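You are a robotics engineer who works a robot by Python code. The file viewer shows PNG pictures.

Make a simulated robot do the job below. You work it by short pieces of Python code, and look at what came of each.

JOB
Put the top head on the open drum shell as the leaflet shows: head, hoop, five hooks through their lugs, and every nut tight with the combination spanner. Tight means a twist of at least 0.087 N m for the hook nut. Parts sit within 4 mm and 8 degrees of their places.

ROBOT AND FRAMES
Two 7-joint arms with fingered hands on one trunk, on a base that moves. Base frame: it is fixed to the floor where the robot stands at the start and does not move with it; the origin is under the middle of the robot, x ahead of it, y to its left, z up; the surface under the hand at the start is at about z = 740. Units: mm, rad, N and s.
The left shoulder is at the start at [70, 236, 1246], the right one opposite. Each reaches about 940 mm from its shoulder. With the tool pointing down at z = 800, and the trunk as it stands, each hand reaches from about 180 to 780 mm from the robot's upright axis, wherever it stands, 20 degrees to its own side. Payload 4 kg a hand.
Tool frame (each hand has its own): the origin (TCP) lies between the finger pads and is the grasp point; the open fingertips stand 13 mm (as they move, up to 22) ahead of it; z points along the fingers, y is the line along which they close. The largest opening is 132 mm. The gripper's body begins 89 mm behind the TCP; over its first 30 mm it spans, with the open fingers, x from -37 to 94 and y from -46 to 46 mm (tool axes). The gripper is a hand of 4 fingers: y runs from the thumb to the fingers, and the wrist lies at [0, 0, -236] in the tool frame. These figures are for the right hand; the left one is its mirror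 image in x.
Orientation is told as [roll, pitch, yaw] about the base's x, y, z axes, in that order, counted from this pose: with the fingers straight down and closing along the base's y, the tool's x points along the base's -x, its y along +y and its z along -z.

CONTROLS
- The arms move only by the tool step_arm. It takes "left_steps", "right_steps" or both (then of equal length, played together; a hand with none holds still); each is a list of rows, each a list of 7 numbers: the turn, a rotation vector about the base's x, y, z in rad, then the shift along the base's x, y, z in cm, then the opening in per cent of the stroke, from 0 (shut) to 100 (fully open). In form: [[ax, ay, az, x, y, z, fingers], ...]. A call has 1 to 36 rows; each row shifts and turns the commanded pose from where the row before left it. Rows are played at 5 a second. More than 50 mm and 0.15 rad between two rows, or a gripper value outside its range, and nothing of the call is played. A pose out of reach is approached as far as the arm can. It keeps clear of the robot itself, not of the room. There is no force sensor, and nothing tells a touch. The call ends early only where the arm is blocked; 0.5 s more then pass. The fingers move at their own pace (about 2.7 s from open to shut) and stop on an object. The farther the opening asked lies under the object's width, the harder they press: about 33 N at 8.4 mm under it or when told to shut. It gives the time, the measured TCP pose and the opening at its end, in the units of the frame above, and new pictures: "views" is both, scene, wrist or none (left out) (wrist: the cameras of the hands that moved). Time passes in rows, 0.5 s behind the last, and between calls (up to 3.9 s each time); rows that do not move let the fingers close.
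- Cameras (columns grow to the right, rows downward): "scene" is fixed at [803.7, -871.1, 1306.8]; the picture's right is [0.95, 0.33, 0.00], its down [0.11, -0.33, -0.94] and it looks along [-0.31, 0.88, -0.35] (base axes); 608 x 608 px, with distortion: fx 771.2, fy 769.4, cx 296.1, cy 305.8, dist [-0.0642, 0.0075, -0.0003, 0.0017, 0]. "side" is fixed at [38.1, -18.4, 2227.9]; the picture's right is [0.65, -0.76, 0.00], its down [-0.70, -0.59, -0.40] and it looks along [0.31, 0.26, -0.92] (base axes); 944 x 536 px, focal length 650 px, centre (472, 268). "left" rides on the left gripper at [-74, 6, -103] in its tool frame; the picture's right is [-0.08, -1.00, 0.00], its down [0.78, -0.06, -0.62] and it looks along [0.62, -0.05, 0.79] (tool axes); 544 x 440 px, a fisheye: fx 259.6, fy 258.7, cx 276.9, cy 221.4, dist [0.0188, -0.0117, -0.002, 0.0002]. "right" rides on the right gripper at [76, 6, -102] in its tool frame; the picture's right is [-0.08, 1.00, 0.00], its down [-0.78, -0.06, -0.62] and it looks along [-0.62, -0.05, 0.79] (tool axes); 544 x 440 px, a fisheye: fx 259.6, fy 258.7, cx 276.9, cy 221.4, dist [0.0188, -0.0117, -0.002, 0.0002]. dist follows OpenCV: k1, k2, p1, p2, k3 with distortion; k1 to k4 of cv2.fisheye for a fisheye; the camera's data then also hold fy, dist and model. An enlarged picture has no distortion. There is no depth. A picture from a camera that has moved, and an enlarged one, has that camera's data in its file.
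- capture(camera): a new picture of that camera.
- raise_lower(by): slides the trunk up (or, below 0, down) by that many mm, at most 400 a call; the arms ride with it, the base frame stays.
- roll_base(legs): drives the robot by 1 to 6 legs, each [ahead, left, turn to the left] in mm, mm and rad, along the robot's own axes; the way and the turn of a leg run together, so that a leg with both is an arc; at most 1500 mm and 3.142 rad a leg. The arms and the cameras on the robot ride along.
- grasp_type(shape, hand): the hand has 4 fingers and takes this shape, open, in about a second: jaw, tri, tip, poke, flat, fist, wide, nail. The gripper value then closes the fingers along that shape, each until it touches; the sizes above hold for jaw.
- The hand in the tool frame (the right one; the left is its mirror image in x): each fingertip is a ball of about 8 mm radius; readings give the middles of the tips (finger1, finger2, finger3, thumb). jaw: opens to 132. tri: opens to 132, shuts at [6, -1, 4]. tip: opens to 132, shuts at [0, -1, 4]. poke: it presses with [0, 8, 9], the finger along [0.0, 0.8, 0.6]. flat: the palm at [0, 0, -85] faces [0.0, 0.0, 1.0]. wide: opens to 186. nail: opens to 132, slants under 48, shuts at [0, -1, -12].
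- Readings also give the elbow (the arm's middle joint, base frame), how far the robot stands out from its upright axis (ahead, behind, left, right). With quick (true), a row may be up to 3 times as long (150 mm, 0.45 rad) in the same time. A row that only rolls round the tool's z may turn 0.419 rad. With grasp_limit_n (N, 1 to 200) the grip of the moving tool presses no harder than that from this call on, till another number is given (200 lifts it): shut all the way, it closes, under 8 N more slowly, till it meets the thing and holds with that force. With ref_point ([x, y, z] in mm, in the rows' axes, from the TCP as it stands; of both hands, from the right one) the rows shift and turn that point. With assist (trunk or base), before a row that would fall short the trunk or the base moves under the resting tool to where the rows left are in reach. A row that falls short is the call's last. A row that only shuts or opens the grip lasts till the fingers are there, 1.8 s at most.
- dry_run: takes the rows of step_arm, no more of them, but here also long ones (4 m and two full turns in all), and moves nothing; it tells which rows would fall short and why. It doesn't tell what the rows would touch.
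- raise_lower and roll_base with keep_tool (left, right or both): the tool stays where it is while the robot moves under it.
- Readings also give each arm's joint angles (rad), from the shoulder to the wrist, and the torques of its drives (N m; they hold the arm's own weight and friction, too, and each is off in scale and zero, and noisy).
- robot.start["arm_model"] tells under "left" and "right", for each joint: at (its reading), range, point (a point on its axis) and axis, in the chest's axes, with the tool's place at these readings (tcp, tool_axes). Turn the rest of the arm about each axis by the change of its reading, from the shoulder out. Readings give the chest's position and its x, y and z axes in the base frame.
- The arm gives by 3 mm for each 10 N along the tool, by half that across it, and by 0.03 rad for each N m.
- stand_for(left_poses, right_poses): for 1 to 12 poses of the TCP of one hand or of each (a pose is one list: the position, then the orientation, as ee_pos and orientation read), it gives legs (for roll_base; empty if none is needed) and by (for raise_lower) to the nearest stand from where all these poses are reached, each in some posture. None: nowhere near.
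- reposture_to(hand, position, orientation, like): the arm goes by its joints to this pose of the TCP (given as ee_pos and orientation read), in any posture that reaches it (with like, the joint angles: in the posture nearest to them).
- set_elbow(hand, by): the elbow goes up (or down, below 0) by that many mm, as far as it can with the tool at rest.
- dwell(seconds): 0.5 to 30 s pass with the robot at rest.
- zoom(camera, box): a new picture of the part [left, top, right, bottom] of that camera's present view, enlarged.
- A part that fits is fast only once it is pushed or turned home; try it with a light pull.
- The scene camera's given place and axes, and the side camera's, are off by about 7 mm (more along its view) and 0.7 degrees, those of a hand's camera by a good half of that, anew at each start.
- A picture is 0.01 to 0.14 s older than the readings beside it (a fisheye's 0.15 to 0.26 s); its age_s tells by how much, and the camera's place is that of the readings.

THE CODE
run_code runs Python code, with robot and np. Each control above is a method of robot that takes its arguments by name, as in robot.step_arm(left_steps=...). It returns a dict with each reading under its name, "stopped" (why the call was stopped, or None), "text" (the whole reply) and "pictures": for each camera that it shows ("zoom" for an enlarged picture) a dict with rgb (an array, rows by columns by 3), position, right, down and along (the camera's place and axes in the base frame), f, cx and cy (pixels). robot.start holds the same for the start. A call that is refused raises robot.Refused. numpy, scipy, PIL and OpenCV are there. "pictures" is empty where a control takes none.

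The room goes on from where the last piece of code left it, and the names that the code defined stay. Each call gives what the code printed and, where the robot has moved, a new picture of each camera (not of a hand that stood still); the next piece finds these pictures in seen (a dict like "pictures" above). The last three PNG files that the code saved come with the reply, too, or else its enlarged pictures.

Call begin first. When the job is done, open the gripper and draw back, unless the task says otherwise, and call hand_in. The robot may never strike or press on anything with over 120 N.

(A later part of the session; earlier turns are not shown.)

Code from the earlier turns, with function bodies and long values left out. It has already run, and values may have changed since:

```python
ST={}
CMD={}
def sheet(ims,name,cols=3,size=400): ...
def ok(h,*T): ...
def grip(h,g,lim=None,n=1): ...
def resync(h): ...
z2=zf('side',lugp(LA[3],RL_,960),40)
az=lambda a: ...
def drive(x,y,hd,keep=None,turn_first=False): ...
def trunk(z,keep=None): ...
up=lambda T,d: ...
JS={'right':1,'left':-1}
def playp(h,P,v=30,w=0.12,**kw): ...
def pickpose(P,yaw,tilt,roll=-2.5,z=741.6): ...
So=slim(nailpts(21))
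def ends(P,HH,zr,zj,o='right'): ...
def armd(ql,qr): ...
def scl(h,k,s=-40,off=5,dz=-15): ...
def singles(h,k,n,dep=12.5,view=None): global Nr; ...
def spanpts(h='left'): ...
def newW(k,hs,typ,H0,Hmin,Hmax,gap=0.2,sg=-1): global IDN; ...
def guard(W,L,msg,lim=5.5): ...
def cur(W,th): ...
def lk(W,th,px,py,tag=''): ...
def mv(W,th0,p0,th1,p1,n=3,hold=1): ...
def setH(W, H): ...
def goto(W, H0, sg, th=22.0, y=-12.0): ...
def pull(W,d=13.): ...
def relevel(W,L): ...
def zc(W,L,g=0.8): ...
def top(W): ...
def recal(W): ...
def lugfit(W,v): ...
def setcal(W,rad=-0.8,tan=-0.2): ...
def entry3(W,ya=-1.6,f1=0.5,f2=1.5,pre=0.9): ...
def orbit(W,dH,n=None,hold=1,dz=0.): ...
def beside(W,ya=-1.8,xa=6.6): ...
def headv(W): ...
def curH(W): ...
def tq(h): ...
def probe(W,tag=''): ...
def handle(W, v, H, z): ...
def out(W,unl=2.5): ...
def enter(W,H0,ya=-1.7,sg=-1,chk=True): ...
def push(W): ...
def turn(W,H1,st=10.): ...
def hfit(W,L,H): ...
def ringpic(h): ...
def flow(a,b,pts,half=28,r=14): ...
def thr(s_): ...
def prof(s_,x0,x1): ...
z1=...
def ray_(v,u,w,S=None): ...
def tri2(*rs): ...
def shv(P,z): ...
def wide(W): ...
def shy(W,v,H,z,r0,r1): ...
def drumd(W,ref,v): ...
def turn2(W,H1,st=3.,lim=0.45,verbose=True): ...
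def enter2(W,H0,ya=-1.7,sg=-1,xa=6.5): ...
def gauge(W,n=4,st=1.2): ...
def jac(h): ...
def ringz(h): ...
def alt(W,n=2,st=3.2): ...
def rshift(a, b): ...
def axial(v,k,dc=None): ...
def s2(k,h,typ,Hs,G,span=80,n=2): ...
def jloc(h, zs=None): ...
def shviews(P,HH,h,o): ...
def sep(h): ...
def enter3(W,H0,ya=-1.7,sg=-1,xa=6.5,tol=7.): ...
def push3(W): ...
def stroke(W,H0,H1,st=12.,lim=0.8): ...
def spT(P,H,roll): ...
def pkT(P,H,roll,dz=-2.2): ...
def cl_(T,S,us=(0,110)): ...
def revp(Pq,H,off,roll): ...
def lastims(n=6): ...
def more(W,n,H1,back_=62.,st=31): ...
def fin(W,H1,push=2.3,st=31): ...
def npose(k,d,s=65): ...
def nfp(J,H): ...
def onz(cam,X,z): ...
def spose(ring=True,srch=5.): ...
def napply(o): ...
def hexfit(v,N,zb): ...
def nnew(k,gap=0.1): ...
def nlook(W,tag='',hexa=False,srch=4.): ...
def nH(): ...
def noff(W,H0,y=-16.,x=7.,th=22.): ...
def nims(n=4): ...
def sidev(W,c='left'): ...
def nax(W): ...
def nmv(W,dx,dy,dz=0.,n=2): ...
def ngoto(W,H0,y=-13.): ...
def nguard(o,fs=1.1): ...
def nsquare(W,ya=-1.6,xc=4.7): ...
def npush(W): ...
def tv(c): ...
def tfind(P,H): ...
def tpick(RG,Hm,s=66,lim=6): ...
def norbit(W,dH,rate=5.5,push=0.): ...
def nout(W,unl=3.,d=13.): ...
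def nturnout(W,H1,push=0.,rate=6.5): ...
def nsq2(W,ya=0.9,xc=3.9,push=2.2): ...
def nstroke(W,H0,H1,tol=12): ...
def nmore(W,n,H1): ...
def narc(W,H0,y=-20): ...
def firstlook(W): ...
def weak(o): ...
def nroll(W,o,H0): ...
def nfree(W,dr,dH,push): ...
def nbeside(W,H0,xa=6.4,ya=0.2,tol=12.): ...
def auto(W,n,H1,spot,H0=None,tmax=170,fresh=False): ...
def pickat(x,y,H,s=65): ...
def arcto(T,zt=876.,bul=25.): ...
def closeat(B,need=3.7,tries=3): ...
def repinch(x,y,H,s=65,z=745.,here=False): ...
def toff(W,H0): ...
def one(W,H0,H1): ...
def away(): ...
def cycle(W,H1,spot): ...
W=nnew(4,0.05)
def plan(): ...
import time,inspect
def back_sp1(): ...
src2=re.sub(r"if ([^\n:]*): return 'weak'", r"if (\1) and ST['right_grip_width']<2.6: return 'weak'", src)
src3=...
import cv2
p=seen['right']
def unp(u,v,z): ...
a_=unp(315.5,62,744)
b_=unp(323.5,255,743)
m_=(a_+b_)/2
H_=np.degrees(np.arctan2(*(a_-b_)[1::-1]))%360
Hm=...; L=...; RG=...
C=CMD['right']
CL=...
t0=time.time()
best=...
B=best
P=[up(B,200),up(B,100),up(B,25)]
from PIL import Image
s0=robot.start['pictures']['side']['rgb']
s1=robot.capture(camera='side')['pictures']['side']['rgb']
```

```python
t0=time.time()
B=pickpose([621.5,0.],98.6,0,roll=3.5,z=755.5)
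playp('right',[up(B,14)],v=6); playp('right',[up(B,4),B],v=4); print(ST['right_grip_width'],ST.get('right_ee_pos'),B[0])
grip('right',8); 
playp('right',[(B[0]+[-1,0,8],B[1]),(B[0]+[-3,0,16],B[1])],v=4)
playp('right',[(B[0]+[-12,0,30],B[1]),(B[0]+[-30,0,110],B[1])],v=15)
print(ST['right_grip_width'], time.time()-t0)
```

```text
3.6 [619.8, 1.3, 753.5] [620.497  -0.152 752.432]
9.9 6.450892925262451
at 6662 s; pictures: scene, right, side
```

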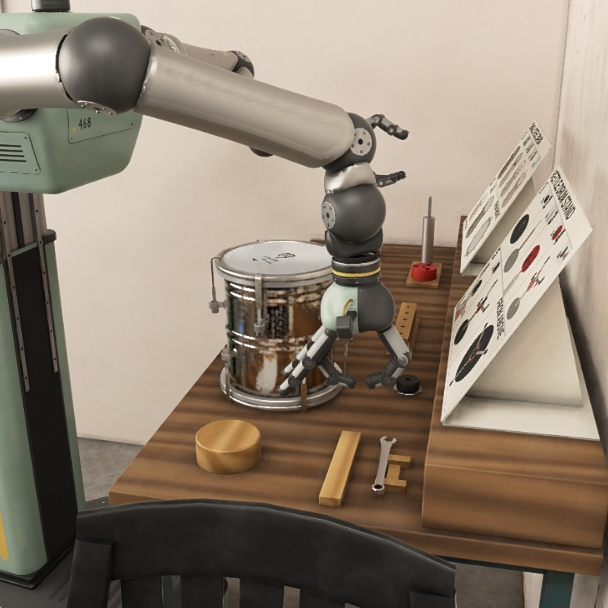

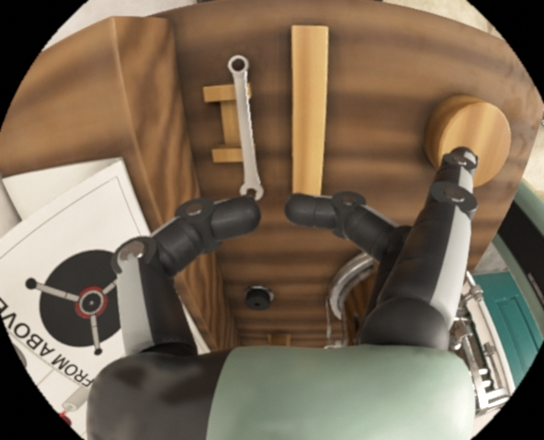

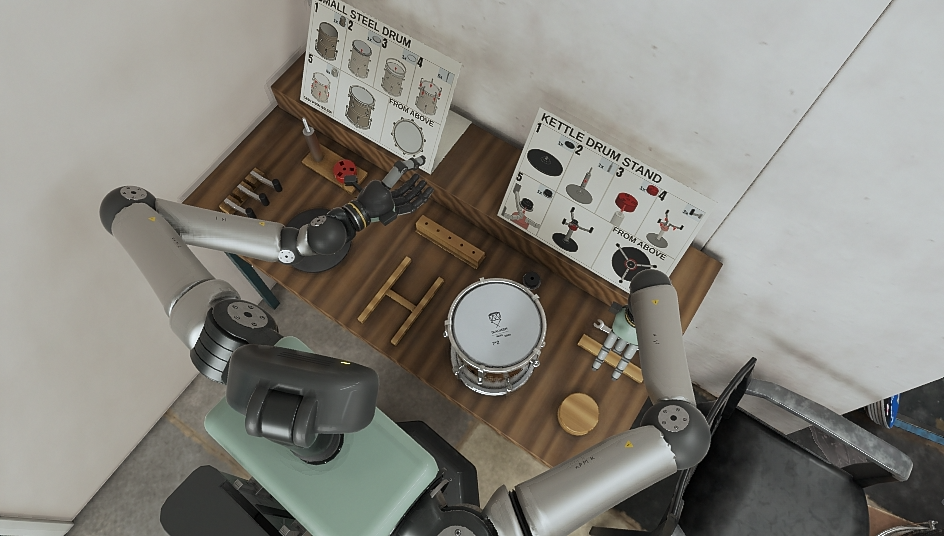

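```python
t0=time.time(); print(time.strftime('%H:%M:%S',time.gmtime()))
C=CMD['right']; playp('right',[(np.array([540.,-30,960.]),C[1]),(np.array([470.,-90,1020.]),C[1])],v=35)
grip('right',70)
CL=CMD['left']; playp('left',[(CL[0]+[-70,20,40],CL[1])],v=35)
z1=robot.zoom(camera='side',box=[432,265,562,405])['pictures']['zoom']['rgb']
z2=robot.zoom(camera='scene',box=[195,225,375,420])['pictures']['zoom']['rgb']
z3=robot.zoom(camera='side',box=[570,295,670,395])['pictures']['zoom']['rgb']
Image.fromarray(z1.astype('uint8')).save('a.png'); Image.fromarray(z2.astype('uint8')).save('b.png'); Image.fromarray(z3.astype('uint8')).save('c.png')
print(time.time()-t0, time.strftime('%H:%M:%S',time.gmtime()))
```

```text
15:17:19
STOPPED None [('left hand out of reach, approached as far as the arm can', 'row 2 (row 2: joint 4 at its end (1 is at the shoulder); short by 14.0 mm and 0.0 rad)')]
left pos [ 484.7  533.  1098.3] ori [-83.824   3.667  81.646] w 58.5 err [ 37.378  -8.993 -21.301] [ 0.065  0.048 -0.004] q [ 0.609  1.609 -1.318  2.505  0.735 -0.574 -2.073]
Traceback (most recent call last):
  File "code801", line 4, in <module>
    CL=CMD['left']; playp('left',[(CL[0]+[-70,20,40],CL[1])],v=35)
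                    ~~~~~^^^^^^^^^^^^^^^^^^^^^^^^^^^^^^^^^^^^^^^^^
  File "code419", line 11, in playp
    return play({h:path},**kw)
  File "code180", line 14, in play
    raise RuntimeError('stopped')
RuntimeError: stopped
at 6668 s; pictures: scene, right, left, side
```

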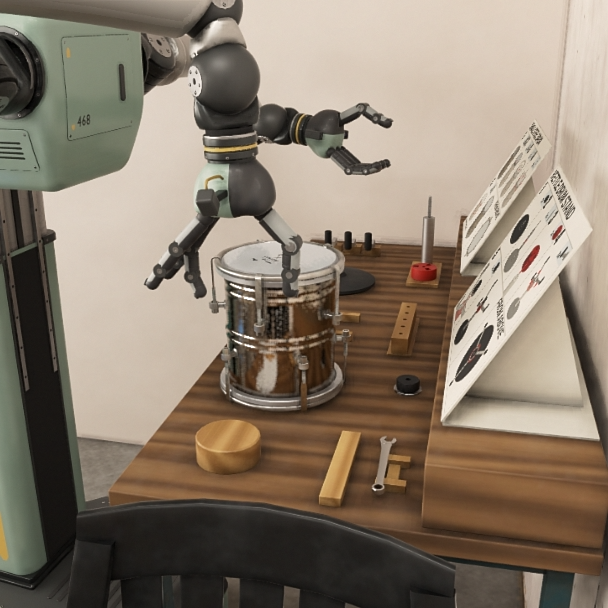

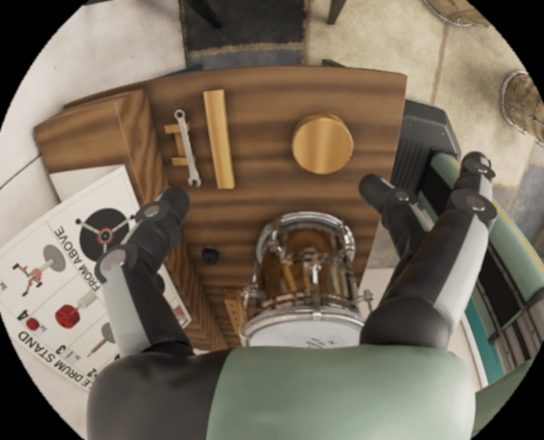

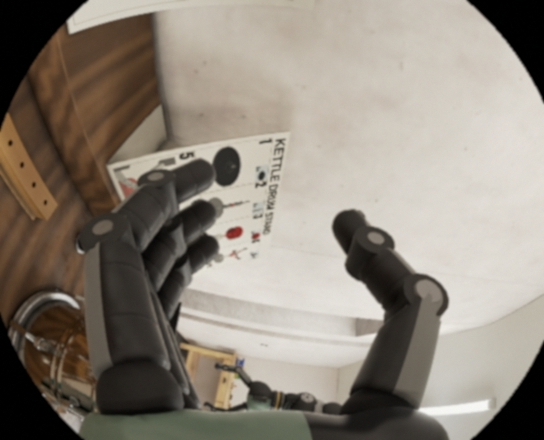

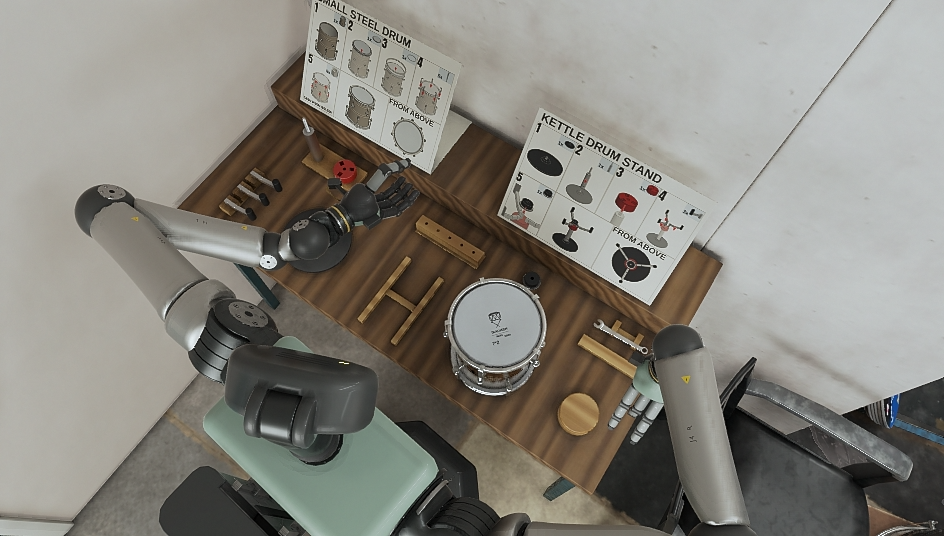

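```python
t0=time.time()
resync('left'); resync('right')
drive(-210,230,0)
z1=robot.zoom(camera='side',box=[432,265,562,405])['pictures']['zoom']['rgb']
z2=robot.zoom(camera='scene',box=[195,225,375,420])['pictures']['zoom']['rgb']
z3=robot.zoom(camera='side',box=[570,295,670,395])['pictures']['zoom']['rgb']
Image.fromarray(z1.astype('uint8')).save('a.png'); Image.fromarray(z2.astype('uint8')).save('b.png'); Image.fromarray(z3.astype('uint8')).save('c.png')
print(time.time()-t0)
```

```text
base None [-208.9, 237.3, 0.001] [-208.0, 234.5, 1249.6] {}
13.100876092910767
at 6671 s; pictures: scene, right, left, side, a.png, b.png, c.png
```

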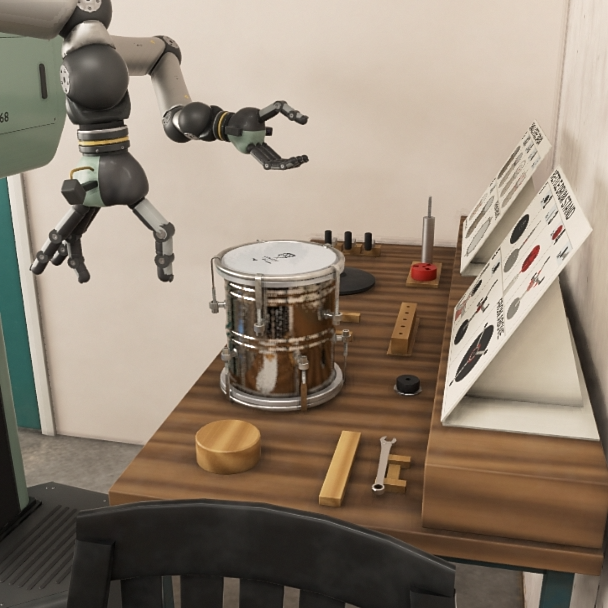

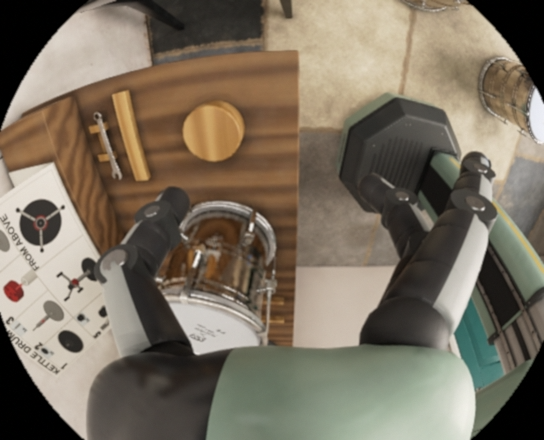

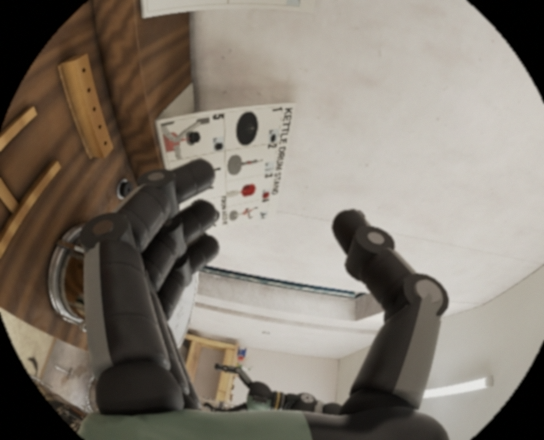

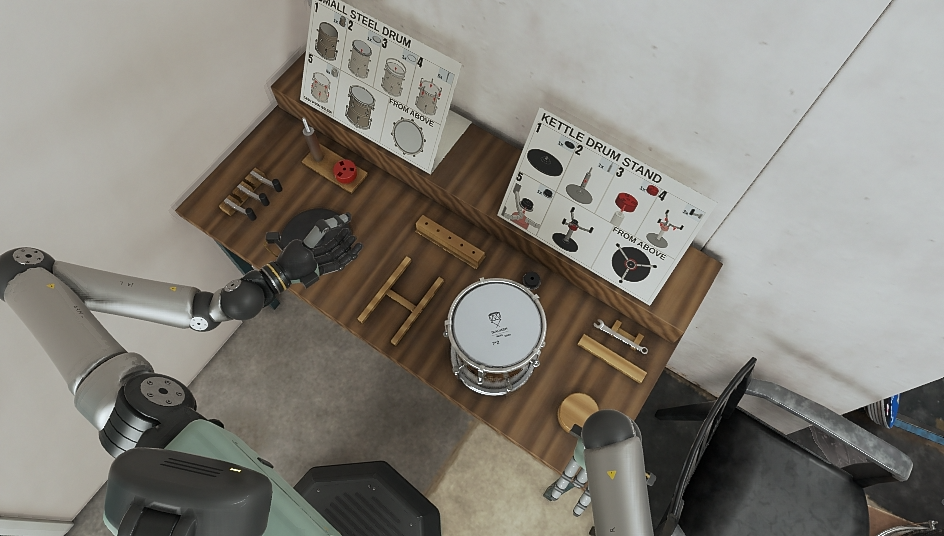

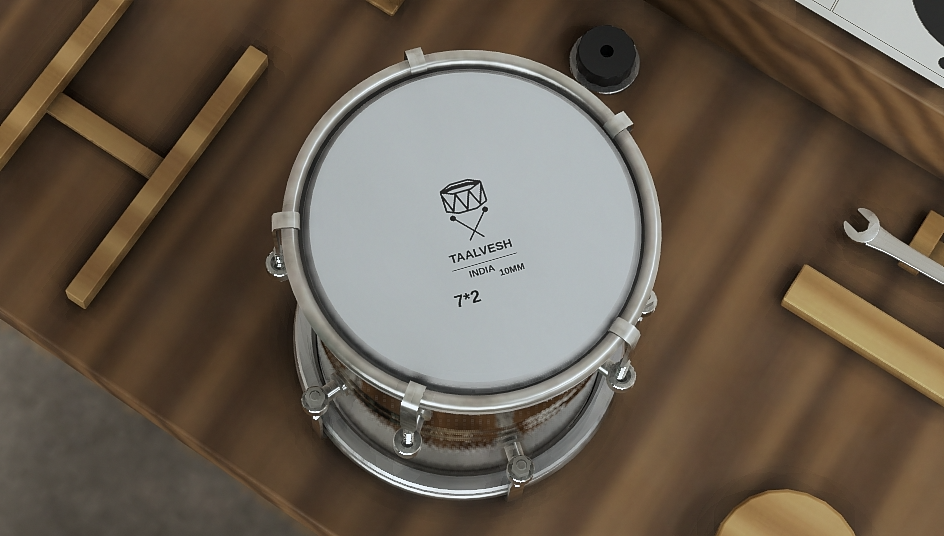

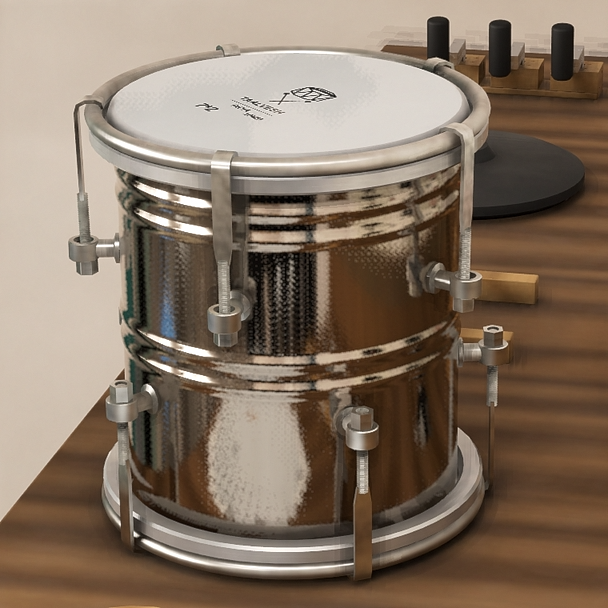

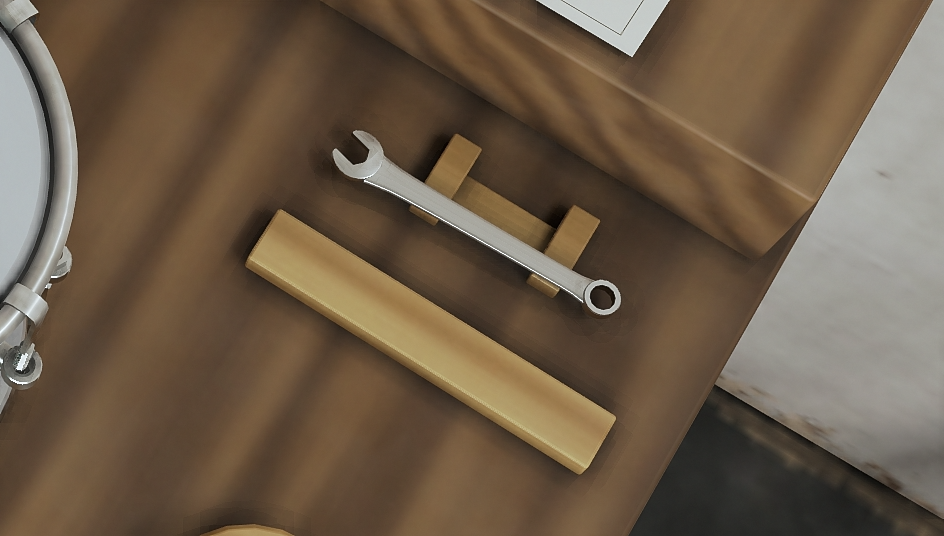

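Request:
hand_in()

```text
Handed in.
```

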